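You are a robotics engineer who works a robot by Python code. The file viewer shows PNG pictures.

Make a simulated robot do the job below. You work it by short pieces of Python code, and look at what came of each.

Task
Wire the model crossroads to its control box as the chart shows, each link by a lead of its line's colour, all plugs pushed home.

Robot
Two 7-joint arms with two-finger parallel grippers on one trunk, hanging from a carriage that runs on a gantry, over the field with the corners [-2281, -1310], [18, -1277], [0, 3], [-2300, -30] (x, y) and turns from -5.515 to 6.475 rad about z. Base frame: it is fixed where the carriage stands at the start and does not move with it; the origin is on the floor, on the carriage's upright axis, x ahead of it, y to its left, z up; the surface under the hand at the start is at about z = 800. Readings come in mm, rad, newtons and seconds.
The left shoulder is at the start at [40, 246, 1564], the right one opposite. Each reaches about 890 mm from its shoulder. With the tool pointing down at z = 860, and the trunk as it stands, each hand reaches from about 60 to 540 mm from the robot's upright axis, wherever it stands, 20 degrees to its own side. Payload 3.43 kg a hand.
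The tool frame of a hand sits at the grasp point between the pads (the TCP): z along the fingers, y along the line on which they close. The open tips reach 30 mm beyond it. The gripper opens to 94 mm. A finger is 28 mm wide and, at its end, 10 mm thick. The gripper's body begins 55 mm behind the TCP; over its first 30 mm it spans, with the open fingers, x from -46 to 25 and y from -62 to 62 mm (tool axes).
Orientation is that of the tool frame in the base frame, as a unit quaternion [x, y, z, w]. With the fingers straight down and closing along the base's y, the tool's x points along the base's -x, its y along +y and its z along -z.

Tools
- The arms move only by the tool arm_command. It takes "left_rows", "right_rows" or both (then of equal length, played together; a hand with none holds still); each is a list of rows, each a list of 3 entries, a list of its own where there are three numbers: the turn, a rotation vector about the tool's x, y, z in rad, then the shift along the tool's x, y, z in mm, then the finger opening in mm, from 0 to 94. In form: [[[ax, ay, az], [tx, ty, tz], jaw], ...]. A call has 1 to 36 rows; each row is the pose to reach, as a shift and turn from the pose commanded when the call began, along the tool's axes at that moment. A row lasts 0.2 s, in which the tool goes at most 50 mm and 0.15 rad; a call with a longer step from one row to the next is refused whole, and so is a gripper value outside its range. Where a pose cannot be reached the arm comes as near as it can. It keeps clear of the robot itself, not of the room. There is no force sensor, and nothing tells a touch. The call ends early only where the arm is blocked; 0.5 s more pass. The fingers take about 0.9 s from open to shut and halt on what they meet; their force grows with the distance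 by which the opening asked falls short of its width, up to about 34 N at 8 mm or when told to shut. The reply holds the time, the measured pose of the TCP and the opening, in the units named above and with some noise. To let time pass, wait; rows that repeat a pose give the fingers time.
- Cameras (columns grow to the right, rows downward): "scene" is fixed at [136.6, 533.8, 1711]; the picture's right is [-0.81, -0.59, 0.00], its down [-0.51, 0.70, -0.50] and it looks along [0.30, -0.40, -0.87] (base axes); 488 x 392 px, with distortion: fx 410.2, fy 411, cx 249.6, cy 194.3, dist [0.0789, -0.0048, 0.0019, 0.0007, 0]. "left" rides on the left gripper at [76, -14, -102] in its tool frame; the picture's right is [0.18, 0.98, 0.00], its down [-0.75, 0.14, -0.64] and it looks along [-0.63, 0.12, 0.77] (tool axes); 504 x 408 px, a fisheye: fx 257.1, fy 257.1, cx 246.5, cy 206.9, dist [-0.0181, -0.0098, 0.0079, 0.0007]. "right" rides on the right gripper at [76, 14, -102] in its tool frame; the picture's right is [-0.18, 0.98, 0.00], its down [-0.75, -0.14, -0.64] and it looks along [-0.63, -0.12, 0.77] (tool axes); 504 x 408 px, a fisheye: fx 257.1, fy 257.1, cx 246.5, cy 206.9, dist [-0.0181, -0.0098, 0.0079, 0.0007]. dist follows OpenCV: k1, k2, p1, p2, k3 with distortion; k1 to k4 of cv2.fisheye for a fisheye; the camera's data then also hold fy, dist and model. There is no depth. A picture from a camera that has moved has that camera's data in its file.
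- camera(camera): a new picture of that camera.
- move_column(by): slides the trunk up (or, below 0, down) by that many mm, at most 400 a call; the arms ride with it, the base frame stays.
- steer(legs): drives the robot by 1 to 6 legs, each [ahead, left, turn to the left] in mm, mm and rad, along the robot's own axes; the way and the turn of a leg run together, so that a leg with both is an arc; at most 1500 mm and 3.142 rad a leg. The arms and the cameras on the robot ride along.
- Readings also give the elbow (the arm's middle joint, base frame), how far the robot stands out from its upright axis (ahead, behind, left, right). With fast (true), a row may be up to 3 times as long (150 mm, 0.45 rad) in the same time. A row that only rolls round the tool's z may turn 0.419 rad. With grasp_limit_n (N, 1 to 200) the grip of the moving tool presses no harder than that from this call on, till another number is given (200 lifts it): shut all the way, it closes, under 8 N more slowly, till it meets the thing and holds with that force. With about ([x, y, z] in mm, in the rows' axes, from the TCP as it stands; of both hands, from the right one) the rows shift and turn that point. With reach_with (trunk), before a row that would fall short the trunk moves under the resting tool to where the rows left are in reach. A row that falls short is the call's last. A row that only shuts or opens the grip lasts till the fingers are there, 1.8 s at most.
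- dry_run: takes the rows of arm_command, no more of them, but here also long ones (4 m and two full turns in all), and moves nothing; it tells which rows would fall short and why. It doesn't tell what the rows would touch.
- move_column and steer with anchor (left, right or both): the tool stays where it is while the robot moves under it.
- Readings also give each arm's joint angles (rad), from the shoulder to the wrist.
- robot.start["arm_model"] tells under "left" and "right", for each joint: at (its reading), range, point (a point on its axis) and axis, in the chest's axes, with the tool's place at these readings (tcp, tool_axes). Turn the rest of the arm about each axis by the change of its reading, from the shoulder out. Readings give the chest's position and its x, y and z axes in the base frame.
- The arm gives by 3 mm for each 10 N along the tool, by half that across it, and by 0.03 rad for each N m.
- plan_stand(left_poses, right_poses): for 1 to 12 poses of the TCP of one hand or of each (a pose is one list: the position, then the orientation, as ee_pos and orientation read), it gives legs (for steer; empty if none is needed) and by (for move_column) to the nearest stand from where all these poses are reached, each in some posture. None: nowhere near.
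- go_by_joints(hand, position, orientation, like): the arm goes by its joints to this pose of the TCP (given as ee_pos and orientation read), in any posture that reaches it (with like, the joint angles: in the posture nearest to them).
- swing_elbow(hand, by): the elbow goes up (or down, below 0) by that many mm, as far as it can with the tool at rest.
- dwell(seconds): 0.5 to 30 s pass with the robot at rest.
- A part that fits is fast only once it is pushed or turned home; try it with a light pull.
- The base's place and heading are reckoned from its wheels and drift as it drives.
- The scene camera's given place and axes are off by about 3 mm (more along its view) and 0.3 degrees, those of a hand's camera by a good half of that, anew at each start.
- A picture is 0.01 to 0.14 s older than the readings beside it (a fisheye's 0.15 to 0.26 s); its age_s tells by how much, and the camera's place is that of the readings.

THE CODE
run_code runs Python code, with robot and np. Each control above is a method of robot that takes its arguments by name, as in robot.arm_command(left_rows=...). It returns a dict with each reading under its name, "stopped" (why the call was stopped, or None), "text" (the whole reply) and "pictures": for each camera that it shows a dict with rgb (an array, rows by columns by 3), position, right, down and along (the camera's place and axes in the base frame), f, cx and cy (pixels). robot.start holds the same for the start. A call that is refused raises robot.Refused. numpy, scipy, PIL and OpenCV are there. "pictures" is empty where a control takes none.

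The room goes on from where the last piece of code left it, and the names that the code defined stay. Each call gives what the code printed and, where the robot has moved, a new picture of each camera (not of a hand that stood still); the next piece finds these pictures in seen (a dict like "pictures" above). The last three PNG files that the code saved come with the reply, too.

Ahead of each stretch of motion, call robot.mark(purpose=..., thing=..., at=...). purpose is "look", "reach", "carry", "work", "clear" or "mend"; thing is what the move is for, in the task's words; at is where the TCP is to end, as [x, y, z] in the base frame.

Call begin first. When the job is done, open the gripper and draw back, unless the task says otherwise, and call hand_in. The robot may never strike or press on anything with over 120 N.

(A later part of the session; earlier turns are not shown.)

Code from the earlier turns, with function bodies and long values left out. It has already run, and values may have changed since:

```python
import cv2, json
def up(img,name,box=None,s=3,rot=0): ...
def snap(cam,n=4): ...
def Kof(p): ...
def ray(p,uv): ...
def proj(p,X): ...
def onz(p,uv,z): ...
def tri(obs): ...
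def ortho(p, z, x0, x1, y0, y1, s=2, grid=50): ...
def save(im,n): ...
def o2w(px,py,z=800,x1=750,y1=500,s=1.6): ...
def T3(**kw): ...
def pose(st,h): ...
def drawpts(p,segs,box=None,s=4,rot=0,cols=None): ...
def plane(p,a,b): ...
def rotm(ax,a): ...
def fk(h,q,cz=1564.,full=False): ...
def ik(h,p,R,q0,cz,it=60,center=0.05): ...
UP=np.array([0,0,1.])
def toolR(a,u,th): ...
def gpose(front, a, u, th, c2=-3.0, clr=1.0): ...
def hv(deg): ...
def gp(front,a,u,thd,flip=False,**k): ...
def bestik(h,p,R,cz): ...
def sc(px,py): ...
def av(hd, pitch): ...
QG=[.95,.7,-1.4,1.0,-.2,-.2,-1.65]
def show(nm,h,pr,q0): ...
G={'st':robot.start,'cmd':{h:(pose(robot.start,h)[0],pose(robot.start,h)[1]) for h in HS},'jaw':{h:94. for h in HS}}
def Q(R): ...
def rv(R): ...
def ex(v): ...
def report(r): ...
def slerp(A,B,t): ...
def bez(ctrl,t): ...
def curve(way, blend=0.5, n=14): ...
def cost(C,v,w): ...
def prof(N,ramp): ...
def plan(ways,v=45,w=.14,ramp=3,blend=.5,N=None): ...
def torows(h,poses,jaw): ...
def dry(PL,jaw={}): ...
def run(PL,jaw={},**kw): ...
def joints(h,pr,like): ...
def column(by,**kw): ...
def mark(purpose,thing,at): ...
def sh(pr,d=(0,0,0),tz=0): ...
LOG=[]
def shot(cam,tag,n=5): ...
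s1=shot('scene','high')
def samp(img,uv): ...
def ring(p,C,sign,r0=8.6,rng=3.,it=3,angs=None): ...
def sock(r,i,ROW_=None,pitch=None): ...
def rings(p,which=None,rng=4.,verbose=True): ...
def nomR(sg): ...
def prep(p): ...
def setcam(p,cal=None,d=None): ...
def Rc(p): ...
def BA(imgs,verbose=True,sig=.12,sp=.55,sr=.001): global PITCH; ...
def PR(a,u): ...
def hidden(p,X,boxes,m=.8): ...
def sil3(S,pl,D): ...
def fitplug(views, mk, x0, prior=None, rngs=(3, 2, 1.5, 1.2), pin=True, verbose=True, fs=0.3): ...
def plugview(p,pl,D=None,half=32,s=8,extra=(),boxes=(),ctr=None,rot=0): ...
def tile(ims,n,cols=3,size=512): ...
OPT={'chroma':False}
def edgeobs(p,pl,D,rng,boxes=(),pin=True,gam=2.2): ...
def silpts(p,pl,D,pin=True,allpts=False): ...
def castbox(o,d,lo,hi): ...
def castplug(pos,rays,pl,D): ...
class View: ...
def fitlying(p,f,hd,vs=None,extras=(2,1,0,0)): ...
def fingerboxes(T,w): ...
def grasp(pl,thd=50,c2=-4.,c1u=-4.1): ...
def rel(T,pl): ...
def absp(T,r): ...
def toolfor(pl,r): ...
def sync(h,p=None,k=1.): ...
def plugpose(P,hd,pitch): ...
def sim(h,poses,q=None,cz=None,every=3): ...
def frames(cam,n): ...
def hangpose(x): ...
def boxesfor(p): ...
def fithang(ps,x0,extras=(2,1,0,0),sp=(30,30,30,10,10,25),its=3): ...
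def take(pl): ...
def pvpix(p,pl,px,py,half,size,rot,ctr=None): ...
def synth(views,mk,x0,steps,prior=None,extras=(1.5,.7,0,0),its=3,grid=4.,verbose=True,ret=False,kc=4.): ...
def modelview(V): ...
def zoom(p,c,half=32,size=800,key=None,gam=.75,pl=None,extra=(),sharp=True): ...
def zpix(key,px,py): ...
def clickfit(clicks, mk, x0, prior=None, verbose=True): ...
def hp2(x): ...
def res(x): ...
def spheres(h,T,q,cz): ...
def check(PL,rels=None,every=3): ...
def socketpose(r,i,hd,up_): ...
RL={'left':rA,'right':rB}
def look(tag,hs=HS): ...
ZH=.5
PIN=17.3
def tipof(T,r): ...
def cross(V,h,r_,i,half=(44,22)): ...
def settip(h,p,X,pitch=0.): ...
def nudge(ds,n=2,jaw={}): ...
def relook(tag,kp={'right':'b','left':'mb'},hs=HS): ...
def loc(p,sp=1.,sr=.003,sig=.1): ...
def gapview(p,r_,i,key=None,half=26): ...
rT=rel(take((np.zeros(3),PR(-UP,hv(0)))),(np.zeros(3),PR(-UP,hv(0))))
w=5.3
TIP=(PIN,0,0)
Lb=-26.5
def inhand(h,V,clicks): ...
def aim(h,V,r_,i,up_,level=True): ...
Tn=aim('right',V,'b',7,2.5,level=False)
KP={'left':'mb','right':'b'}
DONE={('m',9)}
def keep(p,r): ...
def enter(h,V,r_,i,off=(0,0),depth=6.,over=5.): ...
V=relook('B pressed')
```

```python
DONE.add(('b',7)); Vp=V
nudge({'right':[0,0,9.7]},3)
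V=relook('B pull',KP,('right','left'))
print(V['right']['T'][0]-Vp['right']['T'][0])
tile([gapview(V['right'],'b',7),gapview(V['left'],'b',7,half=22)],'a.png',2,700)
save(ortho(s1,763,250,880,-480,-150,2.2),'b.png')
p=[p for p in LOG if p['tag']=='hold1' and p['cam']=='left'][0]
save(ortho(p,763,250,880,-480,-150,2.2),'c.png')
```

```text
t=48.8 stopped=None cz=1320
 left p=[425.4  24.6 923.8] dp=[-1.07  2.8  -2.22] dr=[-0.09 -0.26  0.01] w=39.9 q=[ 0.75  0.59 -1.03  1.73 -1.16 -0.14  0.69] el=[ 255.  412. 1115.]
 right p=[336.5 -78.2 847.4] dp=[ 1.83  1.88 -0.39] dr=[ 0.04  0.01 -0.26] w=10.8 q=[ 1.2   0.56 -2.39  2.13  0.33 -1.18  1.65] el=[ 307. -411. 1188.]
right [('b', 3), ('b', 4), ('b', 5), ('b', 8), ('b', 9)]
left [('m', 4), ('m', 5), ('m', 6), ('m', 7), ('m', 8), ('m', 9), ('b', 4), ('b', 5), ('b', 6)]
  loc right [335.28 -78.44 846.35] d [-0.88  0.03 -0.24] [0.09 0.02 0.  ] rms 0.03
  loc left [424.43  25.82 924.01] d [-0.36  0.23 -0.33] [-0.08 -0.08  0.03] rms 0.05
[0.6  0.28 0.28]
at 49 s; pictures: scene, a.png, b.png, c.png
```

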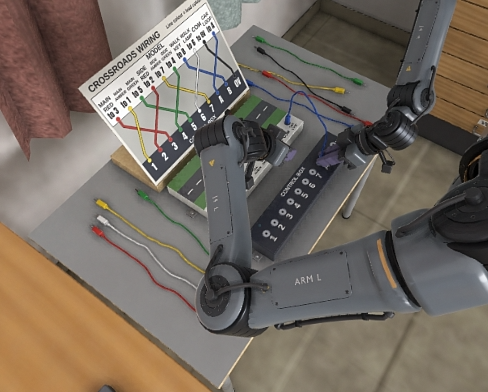

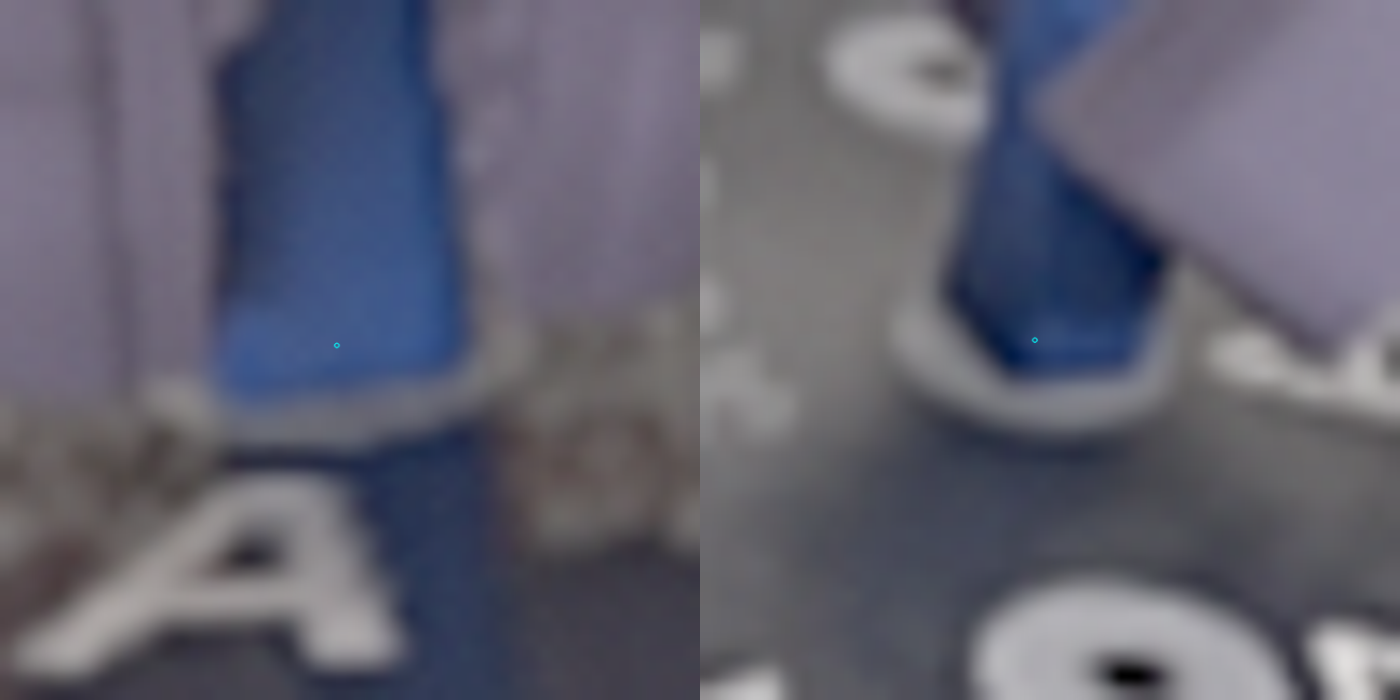

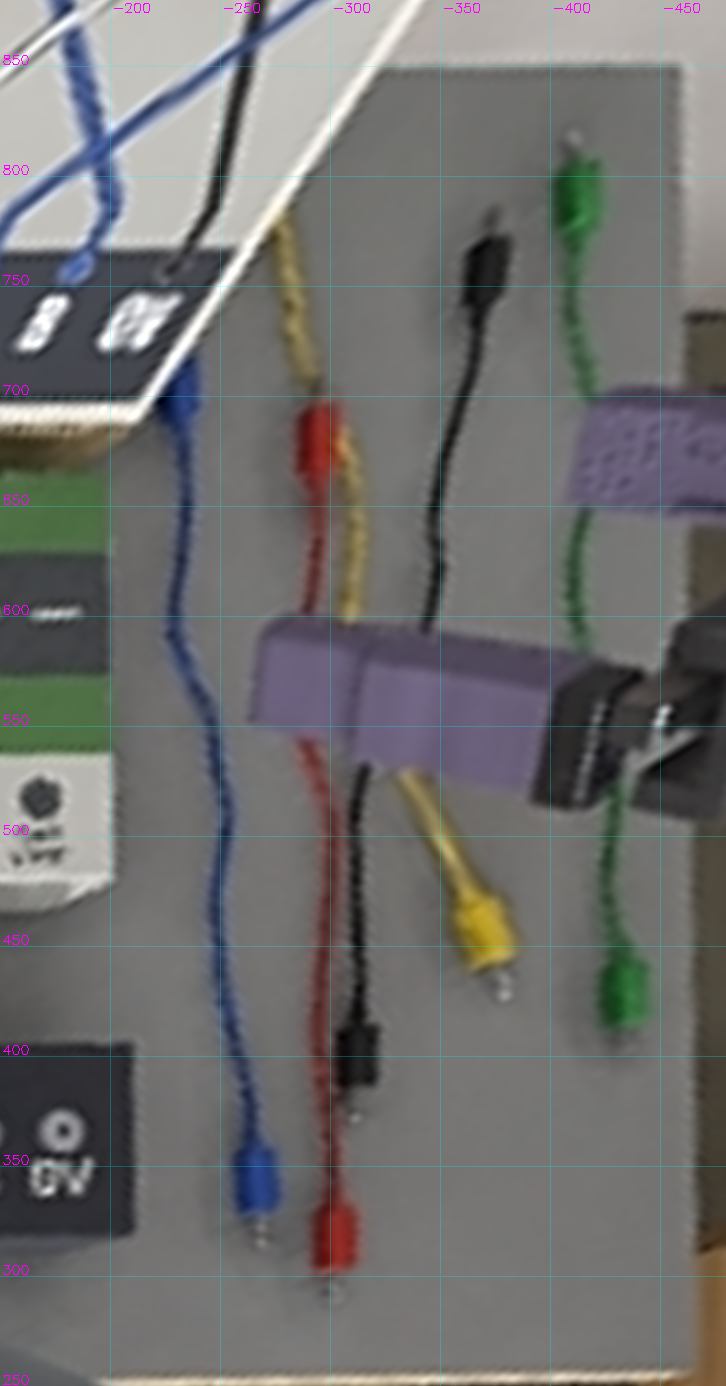

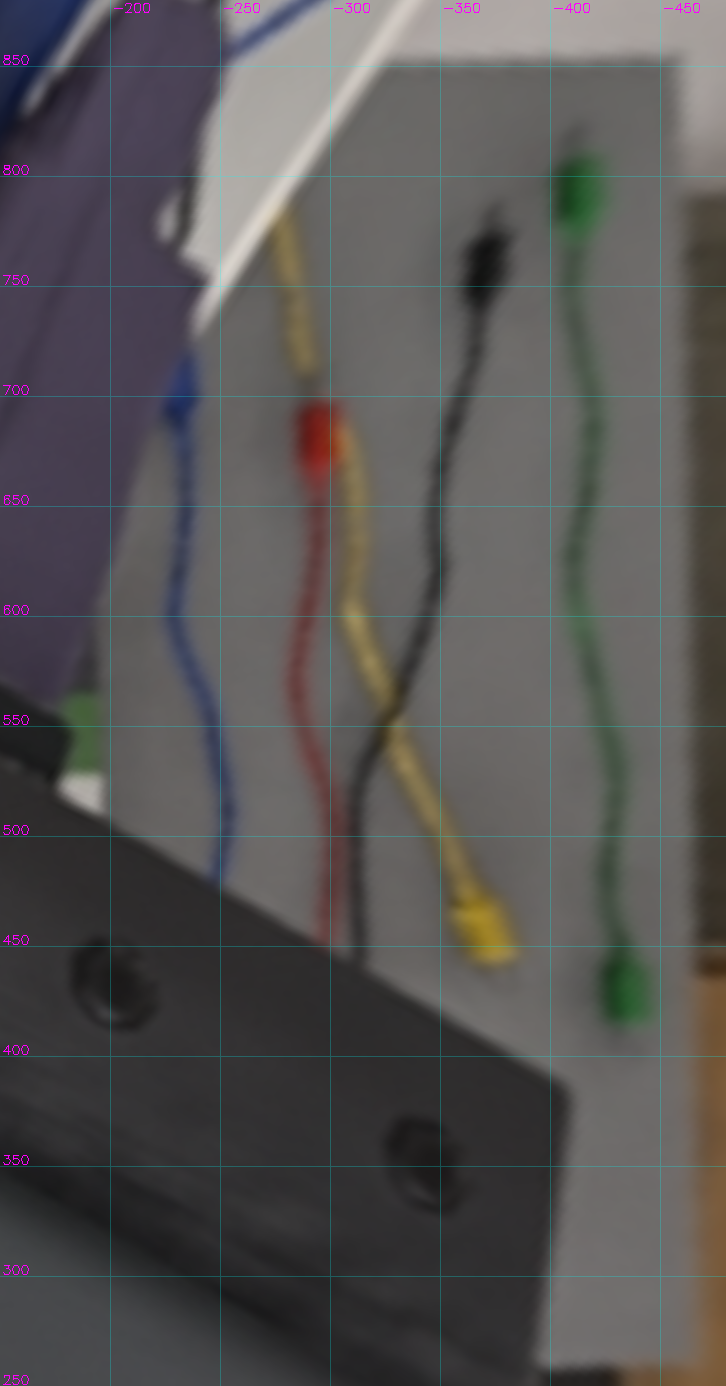

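```python
print('cabinet base',onz(s1,[(1200/3,385/3),(1380/3,460/3)],0))
ZP=765.
def gtable(pl,thd=50): return grasp((np.r_[pl[0][:2],ZP],pl[1]),thd,c2=-4.5,c1u=-3.3)
def pre(pl,thd=50): return sh(gtable(pl,thd),(0,0,22),-35)
plA=plugpose((772,-372,ZP),-10,0); DZ=45
def release(h,way,back=1.2,**kw):
    c=G['cmd'][h]; c0=sh(c,(0,0,-back)); G['cmd'][h]=c0
    try: PL=plan({**way,h:[sh(c0,(0,0,8),-60)]+way[h]},**kw)
    finally: G['cmd'][h]=c
    return {k:([c0,c0] if k==h else [G['cmd'][k]]*2)+v for k,v in PL.items()}
c=G['cmd']['right']; pr=sh(pre(plA),(0,0,DZ)); print(np.degrees(rv(c[1].T@pr[1])))
mid=(np.array([470,-330,1010.]),c[1]@ex(np.array([0,0,1.])*np.radians(90)))
for sgn in (1,-1):
    Rm=c[1]@ex(np.array([0,0,sgn*np.radians(80)])); print(sgn,'camera side',Rm[:,0])
```

```text
cabinet base [[  318.84 -1044.84    -0.  ]
 [   10.19 -1069.54     0.  ]]
[  13.61   29.58 -155.54]
1 camera side [-0.46  0.88 -0.11]
-1 camera side [ 0.21 -0.97 -0.11]
at 49 s; pictures: none, as the robot has not moved
```

```python
mid=(np.array([440,-330,1000.]),slerp(c[1],pr[1],.5))
PL=release('right',{'right':[mid,pr]},v=45,w=.145,blend=[.45,.5])
check(PL,None,3); dry(PL)
cz=1275; show('grasp','right',gtable(plA),QG)
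```

```text
0  | [335. -80. 847.] [ 1.2  0.6 -2.4  2.1  0.4 -1.2  1.6] m0.17 gap 101
3  | [317. -86. 873.] [ 1.2  0.6 -2.5  2.2  0.5 -1.2  1.5] m0.09 gap 104
6  | [ 331. -145.  921.] [ 1.2  0.9 -2.1  2.4 -0.1 -1.2  1.5] m0.12 gap 133
9  | [ 366. -206.  948.] [ 1.3  1.1 -2.   2.4 -0.7 -1.   1.4] m0.11 gap 180
12  | [ 406. -261.  968.] [ 1.4  1.2 -1.9  2.3 -0.8 -0.9  1.1] m0.17 gap 232
15  | [ 456. -304.  972.] [ 1.5  1.2 -1.9  2.2 -0.8 -0.8  0.7] m0.31 gap 268
18  | [ 515. -333.  962.] [ 1.4  1.1 -1.9  2.  -0.7 -0.8  0.2] m0.50 gap 287
21  | [ 581. -346.  937.] [ 1.4  1.  -2.   1.8 -0.5 -0.7 -0.3] m0.61 gap 289
24  | [ 650. -354.  907.] [ 1.4  0.8 -2.   1.5 -0.3 -0.6 -0.7] m0.53 gap 288
27  | [ 708. -361.  881.] [ 1.3  0.7 -2.1  1.2 -0.2 -0.5 -1. ] m0.46 gap 301
28  | [ 711. -361.  880.] [ 1.3  0.7 -2.1  1.1 -0.2 -0.5 -1. ] m0.47 gap 302
rows 29 least gap 101
DRY {'right': 29} every row is in reach
grasp                  right [ 0.92  0.55 -1.35  0.8  -0.15 -0.4  -1.61] err 0.0 margin 0.77 [ 287. -397. 1096.] [ 737. -366.  791.]
at 49 s; pictures: scene
```

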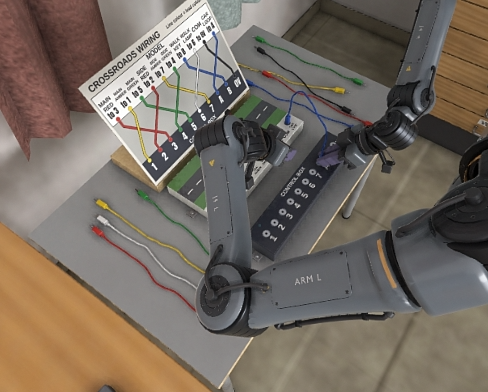

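```python
PL=release('right',{'right':[mid,pr]},v=45,w=.145,blend=[.3,.5])
mark('reach','far plug of the black lead',gtable(plA)[0])
run(PL,{'right':25})
column(-DZ,anchor='left')
p=setcam(shot('right','black pre')); OPT['col']='black'
x,plA=fitlying(p,plA[0],-10,extras=(2.5,1.5,.7,0,0))
tile([plugview(p,plA,half=40),p['rgb']],'a.png',2,800)
```

```text
t=55.0 stopped=None cz=1320
 left p=[425.4  24.4 923.4] dp=[-1.07  2.6  -2.62] dr=[-0.09 -0.26  0.01] w=39.9 q=[ 0.75  0.59 -1.03  1.73 -1.16 -0.14  0.69] el=[ 255.  412. 1115.]
 right p=[ 708.4 -361.6  881.7] dp=[-2.22 -0.42  1.64] dr=[ 0.02 -0.25  0.14] w=25.1 q=[ 1.37  0.66 -2.15  1.15 -0.18 -0.47 -0.94] el=[ 315. -432. 1244.]
t=56.4 stopped=None cz=1276
 left p=[425.9  24.5 923.7] dp=[-0.57  2.7  -2.32] dr=[-0.09 -0.26  0.01] w=39.9 q=[ 0.82  0.61 -1.    1.81 -1.22 -0.12  0.8 ] el=[ 262.  417. 1087.]
 right p=[ 710.3 -362.2  838.2] dp=[-0.32 -1.02  3.14] dr=[ 0.17 -0.26  0.09] w=25.1 q=[ 1.36  0.66 -2.15  1.15 -0.18 -0.47 -0.94] el=[ 314. -430. 1200.]
 fit [ 770.29 -370.72   -7.53] sd [0.05 0.05 0.2 ] res ['3.3'] last 0.1
at 56 s; pictures: scene, right, a.png
```

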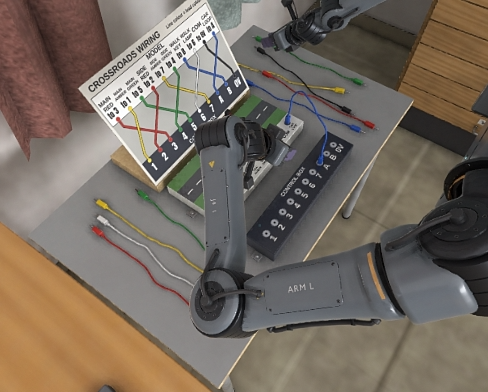

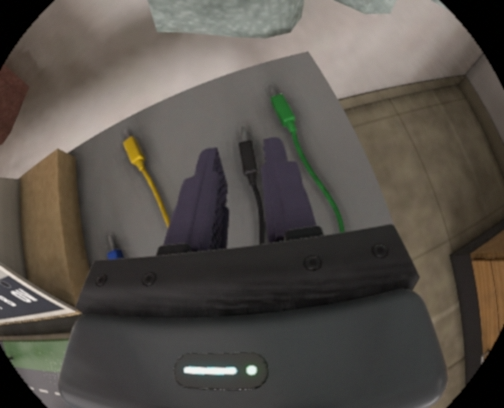

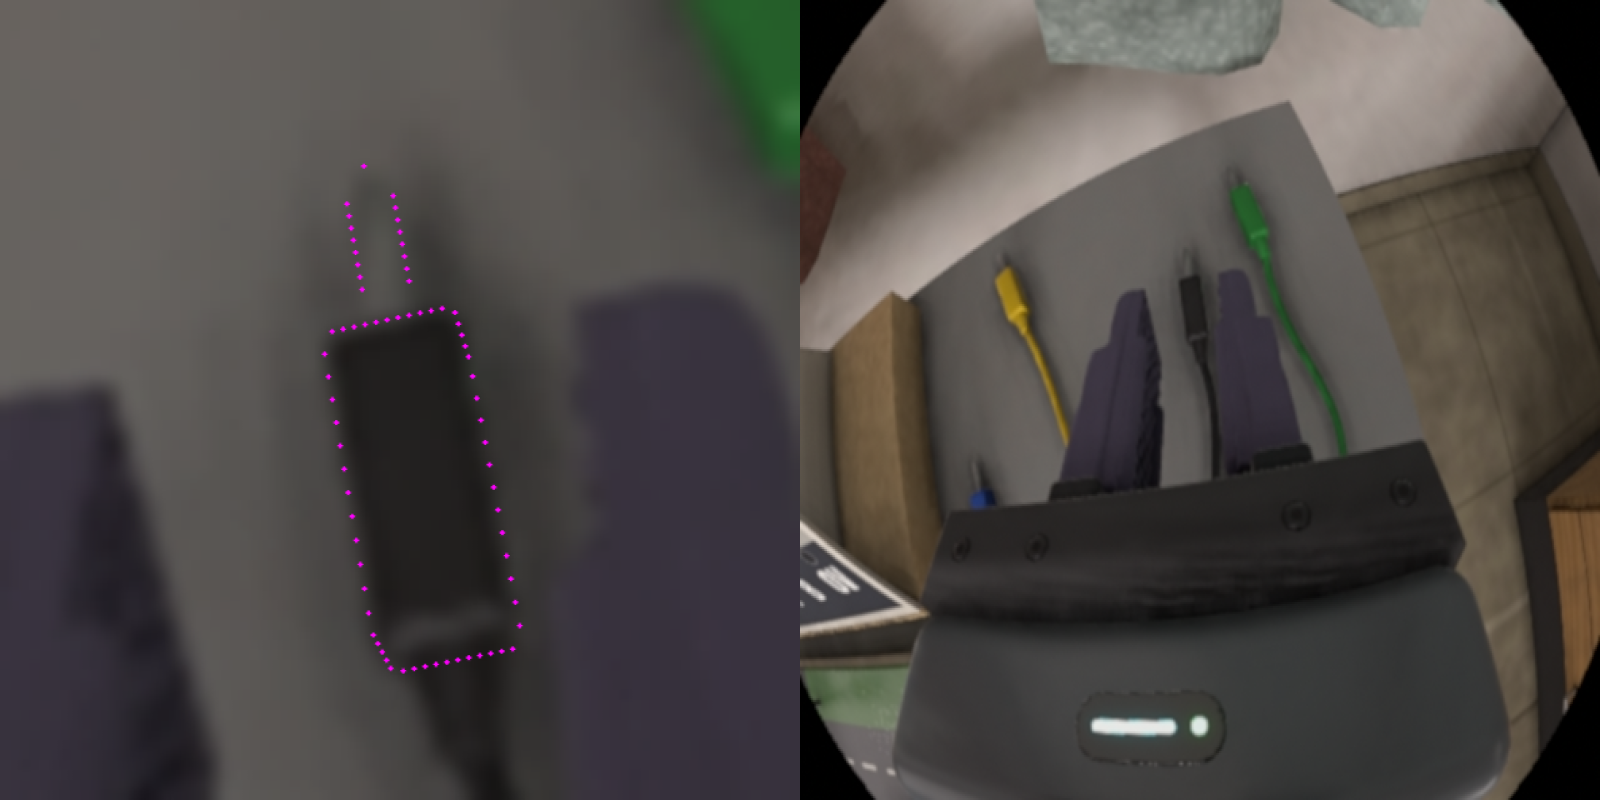

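```python
def pick(h,p,plA,thd=50,dz=.4,jaw=25):
    sync(h,p,.8); g=sh(gtable(plA,thd),(0,0,dz))
    PL=plan({h:[sh(g,(0,0,12),-5),g]},v=16,w=.06,ramp=2.5); n=len(PL[h]); PL[h]+=[g]
    run(PL,{h:[jaw]*n+[0]})
    q=setcam(shot(h,'gripped')); RL[h]=rel((q['T'][0]*.5+g[0]*.5,q['T'][1]),(np.r_[plA[0][:2],ZP+.5],plA[1])); RL[h][0][1]=0; print(q['T'][0],RL[h][0])
    return q
q=pick('right',p,plA); pl=absp(q['T'],RL['right'])
tile([zoom(q,proj(q,pl[0])[0],44,key=('right','right'),pl=pl)],'a.png',1,800)
```

```text
t=58.6 stopped=None cz=1276
 left p=[425.8  24.5 923.4] dp=[-0.67  2.7  -2.62] dr=[-0.09 -0.26  0.01] w=39.9 q=[ 0.81  0.61 -1.    1.81 -1.22 -0.12  0.8 ] el=[ 262.  417. 1087.]
 right p=[ 735.4 -365.8  789.7] dp=[ 0.32  0.27 -1.26] dr=[ 0.15 -0.16  0.13] w=10.7 q=[ 1.22  0.51 -2.15  0.81 -0.09 -0.29 -0.97] el=[ 328. -389. 1154.]
[ 735.75 -366.14  790.1 ] [ 3.35  0.   43.04]
at 59 s; pictures: scene, right, a.png
```

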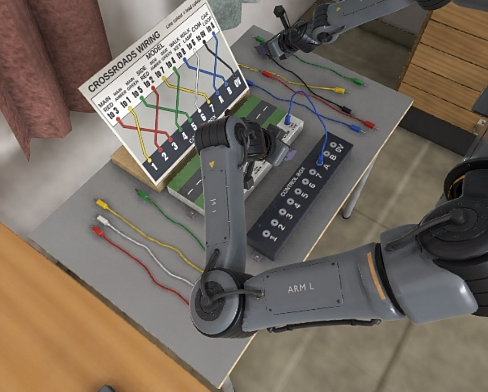

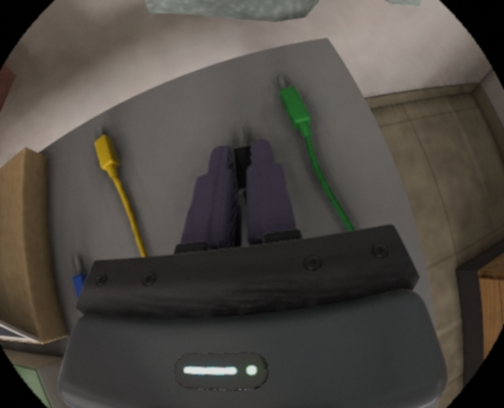

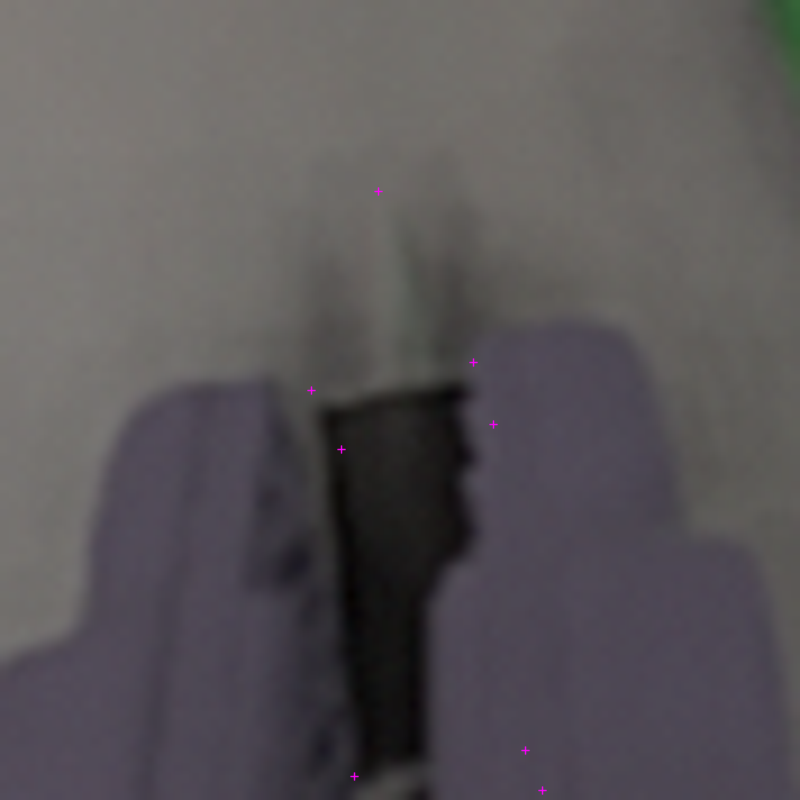

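```python
RL['right']=(RL['right'][0]-RL['right'][1][:,0]*1.0,RL['right'][1])
c=G['cmd']['right']; r=RL['right']
W=[sh(c,(-5,0,90)),toolfor(plugpose((570,-350,1190),0,20),r),toolfor(plugpose((645,-240,1240),12,22),r),toolfor(plugpose((625,-5,1240),30,22),r)]
PL=plan({'right':W},v=38,blend=[.5,.4,.5],ramp=7)
check(PL,None,3); dry(PL)
```

```text
0  | [ 735. -366.  792.] [ 1.2  0.5 -2.1  0.8 -0.1 -0.3 -1. ] m0.43 gap 311
3  | [ 732. -366.  837.] [ 1.3  0.6 -2.1  1.  -0.2 -0.4 -1. ] m0.49 gap 313
6  | [ 695. -363.  929.] [ 1.5  0.9 -2.   1.5 -0.2 -0.5 -1.1] m0.52 gap 315
9  | [ 640. -359. 1025.] [ 1.6  1.1 -2.   1.8 -0.3 -0.7 -1.2] m0.58 gap 329
12  | [ 583. -353. 1118.] [ 1.7  1.3 -1.9  2.1 -0.4 -0.7 -1.2] m0.38 gap 338
15  | [ 553. -321. 1213.] [ 1.9  1.4 -1.7  2.3 -0.6 -0.7 -1.1] m0.23 gap 355
18  | [ 594. -233. 1244.] [ 1.9  1.2 -1.7  2.2 -0.6 -0.6 -1.1] m0.35 gap 315
21  | [ 597. -128. 1250.] [ 1.8  0.9 -1.7  2.1 -0.6 -0.6 -1. ] m0.40 gap 241
24  | [ 591.  -47. 1250.] [ 1.8  0.8 -1.6  2.1 -0.6 -0.6 -1. ] m0.45 gap 187
27  | [ 590.  -26. 1250.] [ 1.8  0.7 -1.6  2.  -0.6 -0.6 -1. ] m0.47 gap 174
rows 28 least gap 174
DRY {'right': 28} every row is in reach
at 59 s; pictures: scene
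```

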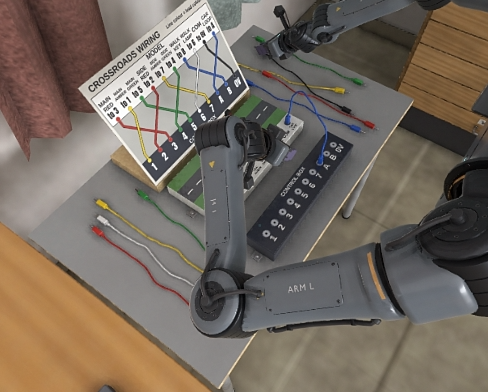

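```python
PL=plan({'right':W},v=33,blend=[.5,.4,.5],ramp=8); print(len(PL['right']))
mark('carry','black lead, lifted so that its second plug hangs by the left hand',W[-1][0])
run(PL)
def settle(cam,c=None,maxn=8):
    prev=None
    for k in range(maxn):
        r=robot.dwell(seconds=.55); G['st']=r
        im=cv2.GaussianBlur(robot.camera(camera=cam)['pictures'][cam]['rgb'].astype(np.float32),(0,0),1.); 
        if c is not None: im=im[max(0,c[1]-45):c[1]+45,max(0,c[0]-45):c[0]+45]
        im=im/im.mean((0,1))*100
        if prev is not None:
            d=np.abs(im-prev).max(2); v=np.sort(d.ravel())[-30]; print('settle',r['clock'],round(float(v),1))
            if v<12: break
        prev=im
def expectB(h):
    f,R=absp(G['cmd'][h],RL[h]); hd=np.degrees(np.arctan2(R[1,0],R[0,0])); return f-85*hv(hd)-UP*351,hd
Bx,hd=expectB('right'); lp=[p for p in LOG if p['cam']=='left'][-1]; c_=proj(lp,Bx+UP*10)[0].astype(int); print(Bx,hd,c_)
settle('left',c_)
h1=relook('hang',KP,('left',))['left']; sv=setcam(shot('scene','hang'))
tile([zoom(h1,c_,50,key=0,extra=[Bx]),zoom(sv,proj(sv,Bx)[0],30,key='s',extra=[Bx]),h1['rgb'][::-1,::-1],sv['rgb']],'a.png',2,800)
```

```text
32
t=65.3 stopped=None cz=1276
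 left p=[425.4  24.2 923.3] dp=[-1.07  2.4  -2.72] dr=[-0.09 -0.26  0.01] w=39.9 q=[ 0.82  0.61 -1.    1.81 -1.22 -0.12  0.8 ] el=[ 262.  417. 1087.]
 right p=[ 588.8  -26.6 1252.5] dp=[-0.71 -0.94  2.1 ] dr=[-0.01  0.22 -0.17] w=10.7 q=[ 2.02  0.68 -1.86  2.04 -0.5  -0.6  -0.92] el=[ 297. -437. 1390.]
[551.39 -47.5  889.  ] 29.999999999999996 [383 205]
settle 67.2 106.2
settle 68.3 105.1
settle 69.5 119.0
settle 70.6 122.2
settle 71.7 115.1
settle 72.8 98.7
settle 74.0 135.8
left [('m', 4), ('m', 5), ('m', 6), ('m', 7), ('m', 8), ('m', 9), ('b', 4), ('b', 5), ('b', 6), ('b', 9)]
  loc left [424.44  25.57 923.72] d [-0.44  0.28 -0.13] [-0.1  -0.06  0.03] rms 0.03
at 78 s; pictures: scene, right, a.png
```

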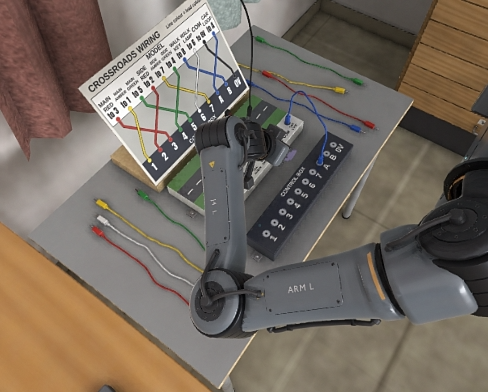

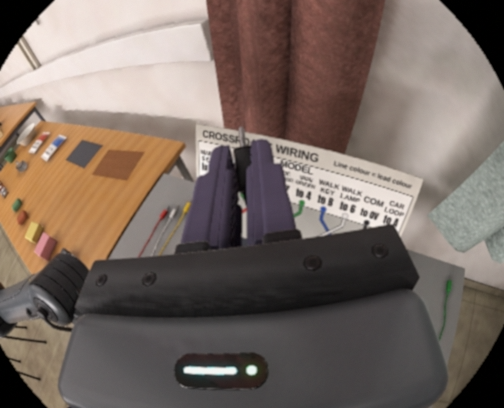

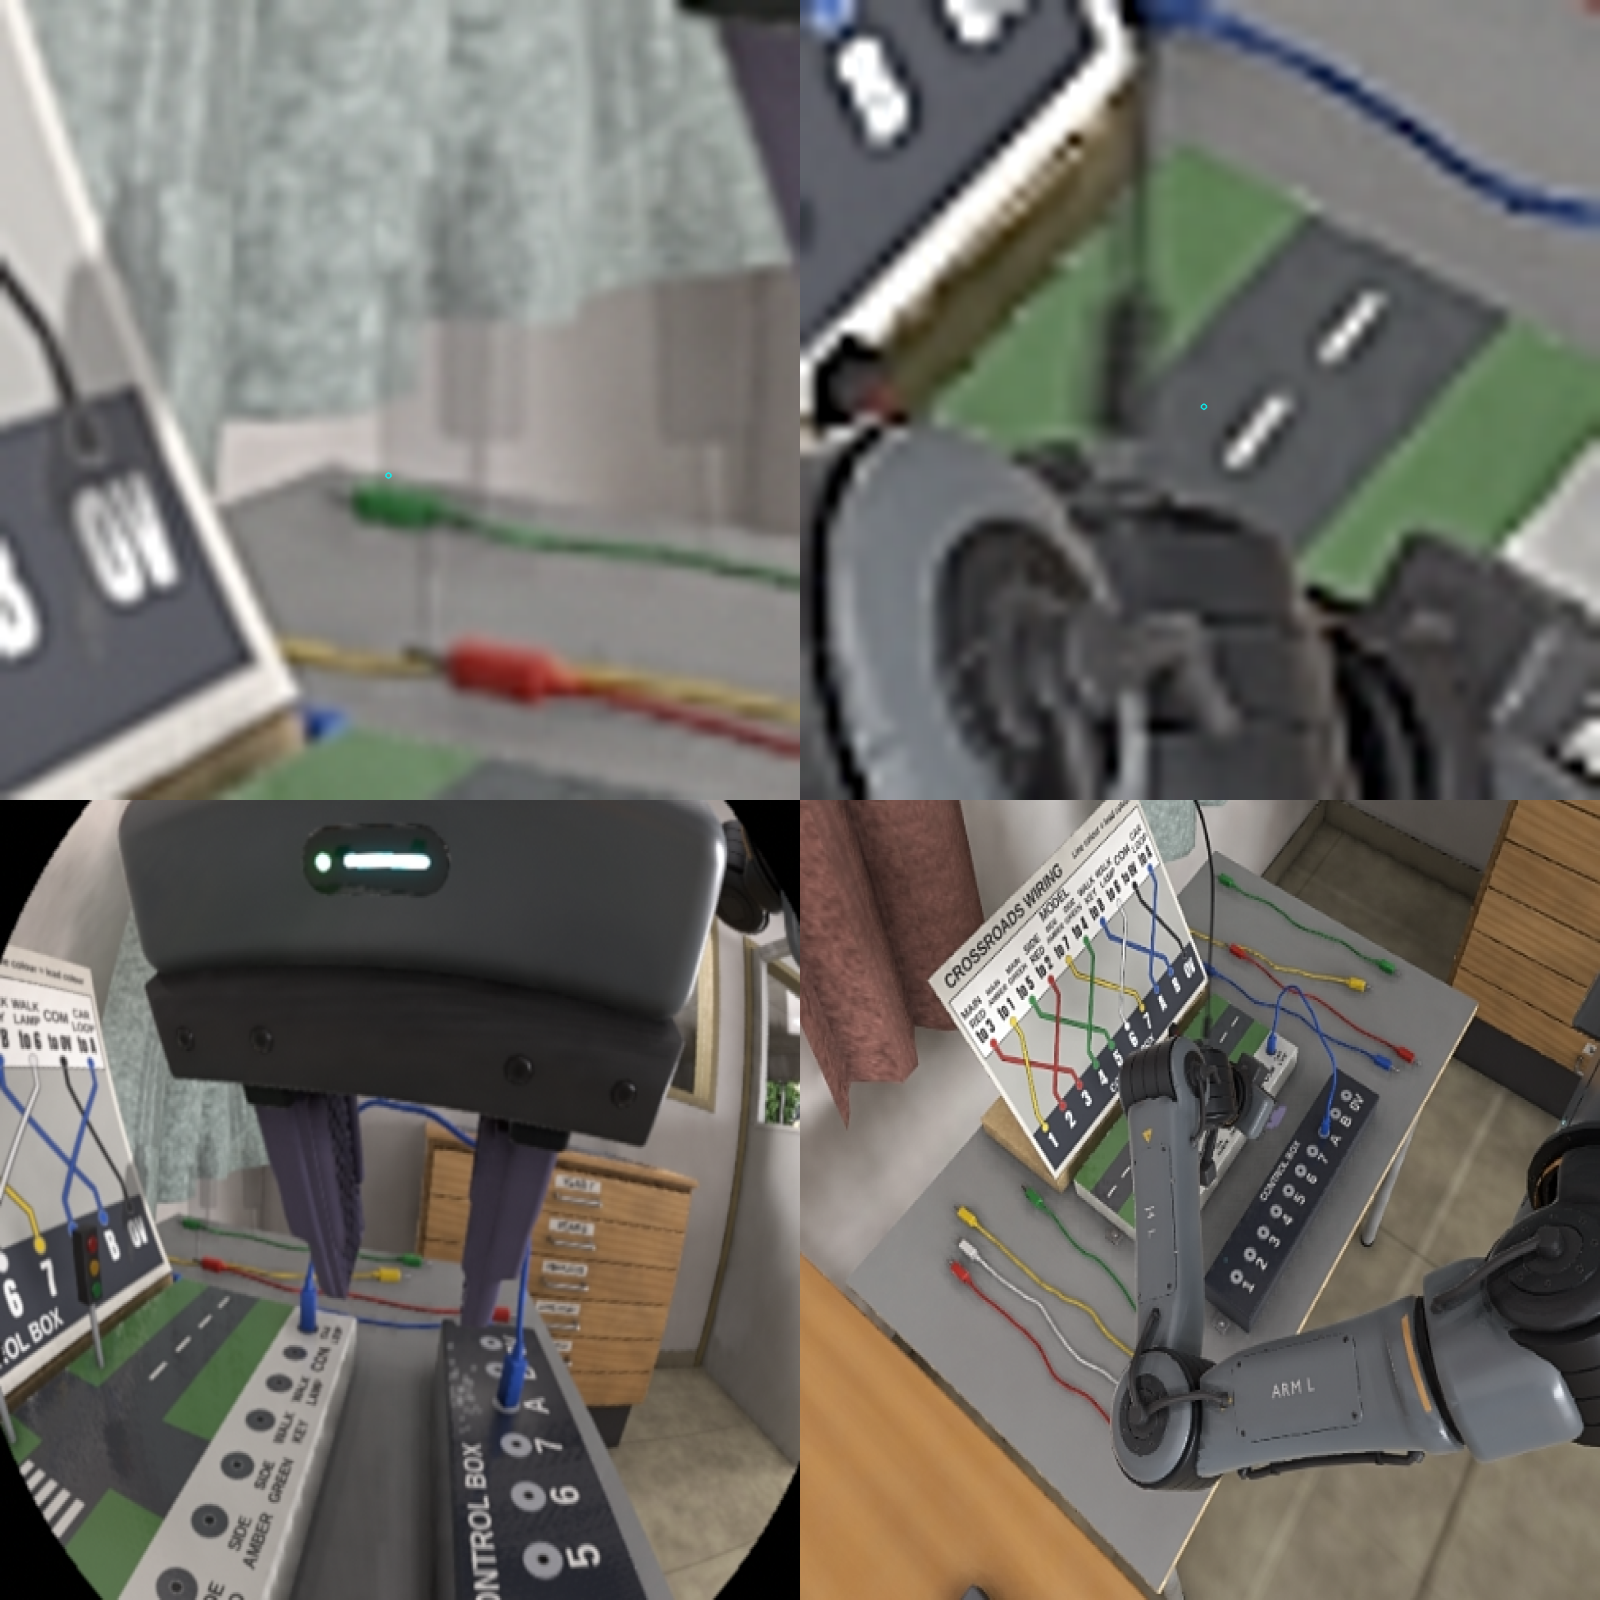

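```python
LOG.pop();LOG.pop()
robot.dwell(seconds=10)
fr=frames('left',8)
tile([np.ascontiguousarray(f[c_[1]-50:c_[1]+50,c_[0]-50:c_[0]+50][::-1,::-1]) for f in fr],'a.png',4,400)
```

```text
at 88 s; pictures: scene, a.png
```

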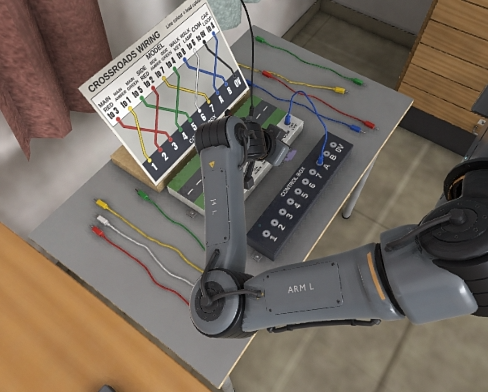

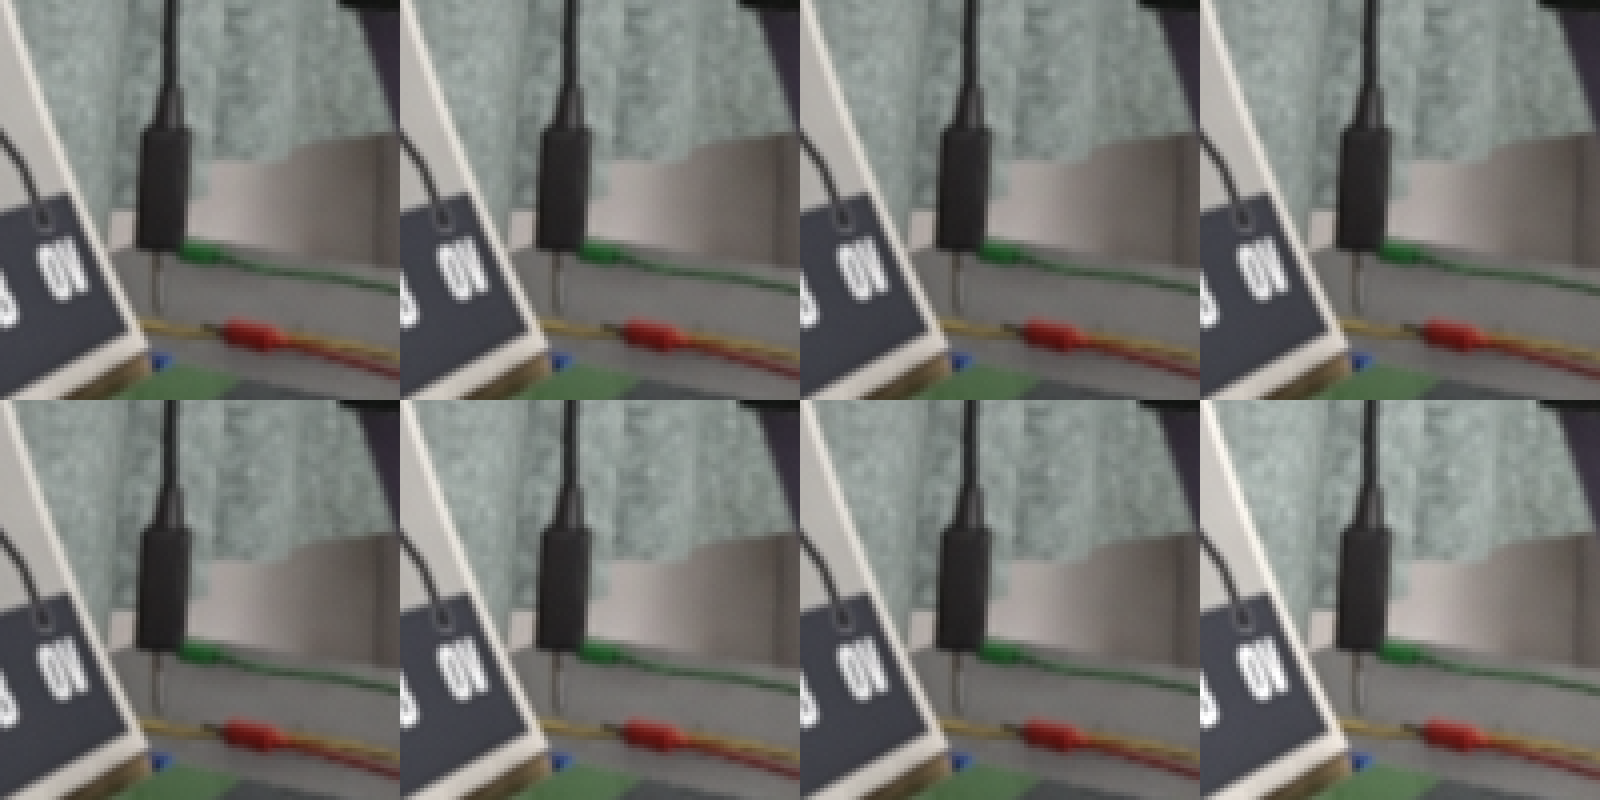

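```python
f0=fr[-1]; G['st']=robot.dwell(seconds=.5)
h1=relook('hang',KP,('left',))['left']; sv=setcam(shot('scene','hang'))
q=dict(h1); q['rgb']=f0
tile([zoom(h1,c_,40,key=0,extra=[Bx]),zoom(sv,proj(sv,Bx)[0],20,key='s',extra=[Bx]),zoom(q,c_,40,key=3,extra=[Bx])],'a.png',2,800)
```

```text
left [('m', 4), ('m', 5), ('m', 6), ('m', 7), ('m', 8), ('m', 9), ('b', 4), ('b', 5), ('b', 6), ('b', 9)]
  loc left [424.42  25.57 923.71] d [-0.41  0.28 -0.15] [-0.1  -0.07  0.03] rms 0.04
at 88 s; pictures: scene, a.png
```

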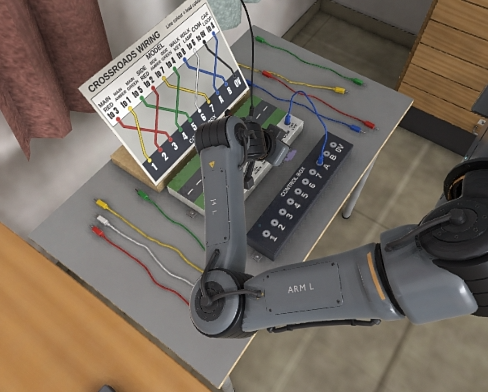

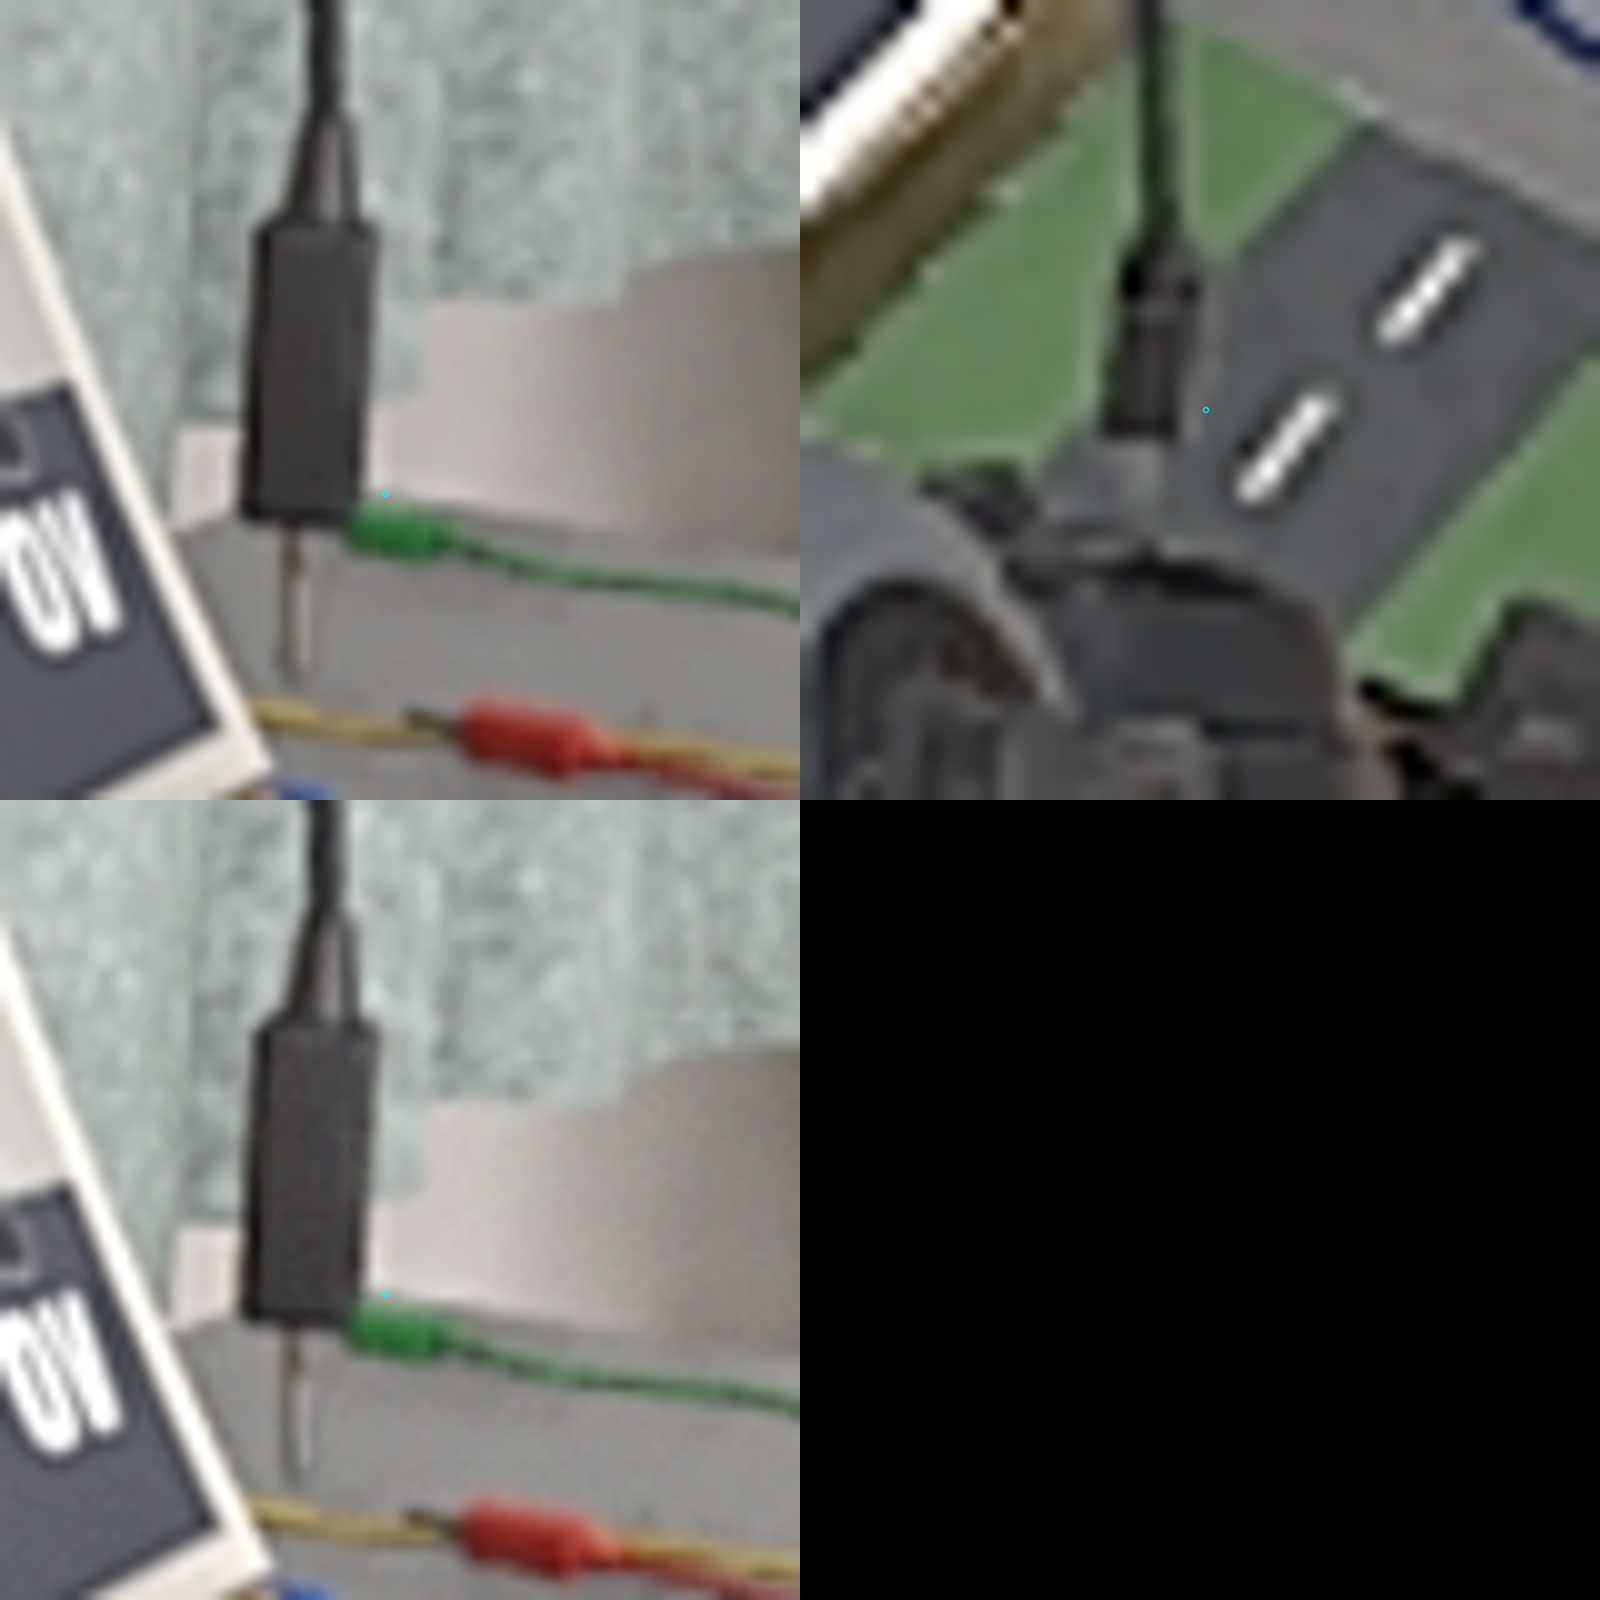

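```python
def hangclicks(cl,x0,sp=(20,20,20,5,5,5)):
    x0=np.array(x0,float); return clickfit(cl,hangpose,x0,prior=lambda x:(x-x0)/np.array(sp,float))
xB=hangclicks([(0,293,692,TIP),(0,238,523,(0,-w,w)),(0,362,533,(0,w,w)),(0,251,230,(Lb,-w,w)),(0,380,232,(Lb,w,w)),('s',1103,440,(0,-w,w)),('s',1179,441,(0,w,w)),('s',1122,250,(Lb,-w,-w)),('s',1198,254,(Lb,w,-w))],[*Bx,0,0,120])
sync('left',h1); T=take(hangpose(xB))
PL=plan({'left':[sh(T,(0,0,-15),-70),T]},v=32,w=.12,ramp=3.5); check(PL,None,3)
```

```text
clicks [558.08 -42.66 887.46   1.51  -3.51 122.82] sd [0.69 0.92 0.39 1.43 1.18 3.25] 
  res [-0.2  0.1 -0.4 -0.   0.8  0.2 -0.8  0.2  0.7 -0.6 -0.2  0.3  0.1  0.6 -0.3 -0.3  0.1 -0.1]
0  | [426.  25. 924.] [ 0.8  0.6 -1.   1.8 -1.2 -0.1  0.8] m0.26 gap 179
3  | [460.  19. 938.] [ 0.8  0.6 -1.   1.8 -1.1 -0.3  1. ] m0.35 gap 163
6  | [506.   7. 952.] [ 0.8  0.5 -1.   1.8 -1.  -0.5  1.2] m0.42 gap 135
9  | [545. -27. 925.] [ 0.9  0.4 -1.1  1.6 -0.9 -0.6  1.1] m0.55 gap 128
10  | [547. -29. 923.] [ 0.9  0.4 -1.1  1.6 -0.9 -0.6  1.1] m0.56 gap 128
rows 11 least gap 125
at 88 s; pictures: none, as the robot has not moved
```

```python
mark('reach','second plug of the black lead',T[0])
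run(PL,{'left':32})
h2=relook('hang near',KP,('left',))['left']; pl=hangpose(xB); print(rel(h2['T'],pl)[0],rT[0])
tile([zoom(h2,proj(h2,xB[:3]+[0,0,6])[0],44,key=1,pl=pl),h2['rgb'][::-1,::-1]],'a.png',2,800)
```

```text
t=90.6 stopped=None cz=1276
 left p=[546.8 -30.3 922. ] dp=[ 0.06 -0.87 -1.21] dr=[0.35 0.46 0.13] w=32.0 q=[ 0.83  0.39 -1.02  1.61 -0.95 -0.6   1.12] el=[ 291.  350. 1071.]
 right p=[ 588.8  -26.7 1252.4] dp=[-0.71 -1.04  2.  ] dr=[-0.01  0.22 -0.17] w=10.7 q=[ 2.02  0.68 -1.86  2.04 -0.5  -0.6  -0.92] el=[ 297. -437. 1390.]
left [('m', 7), ('m', 8), ('m', 9)]
  loc left [544.63 -29.9  922.68] d [-1.57  0.2   0.97] [-0.13  0.12 -0.07] rms 0.06
[ 9.06  2.28 38.69] [10.24  0.   38.43]
at 91 s; pictures: scene, left, a.png
```

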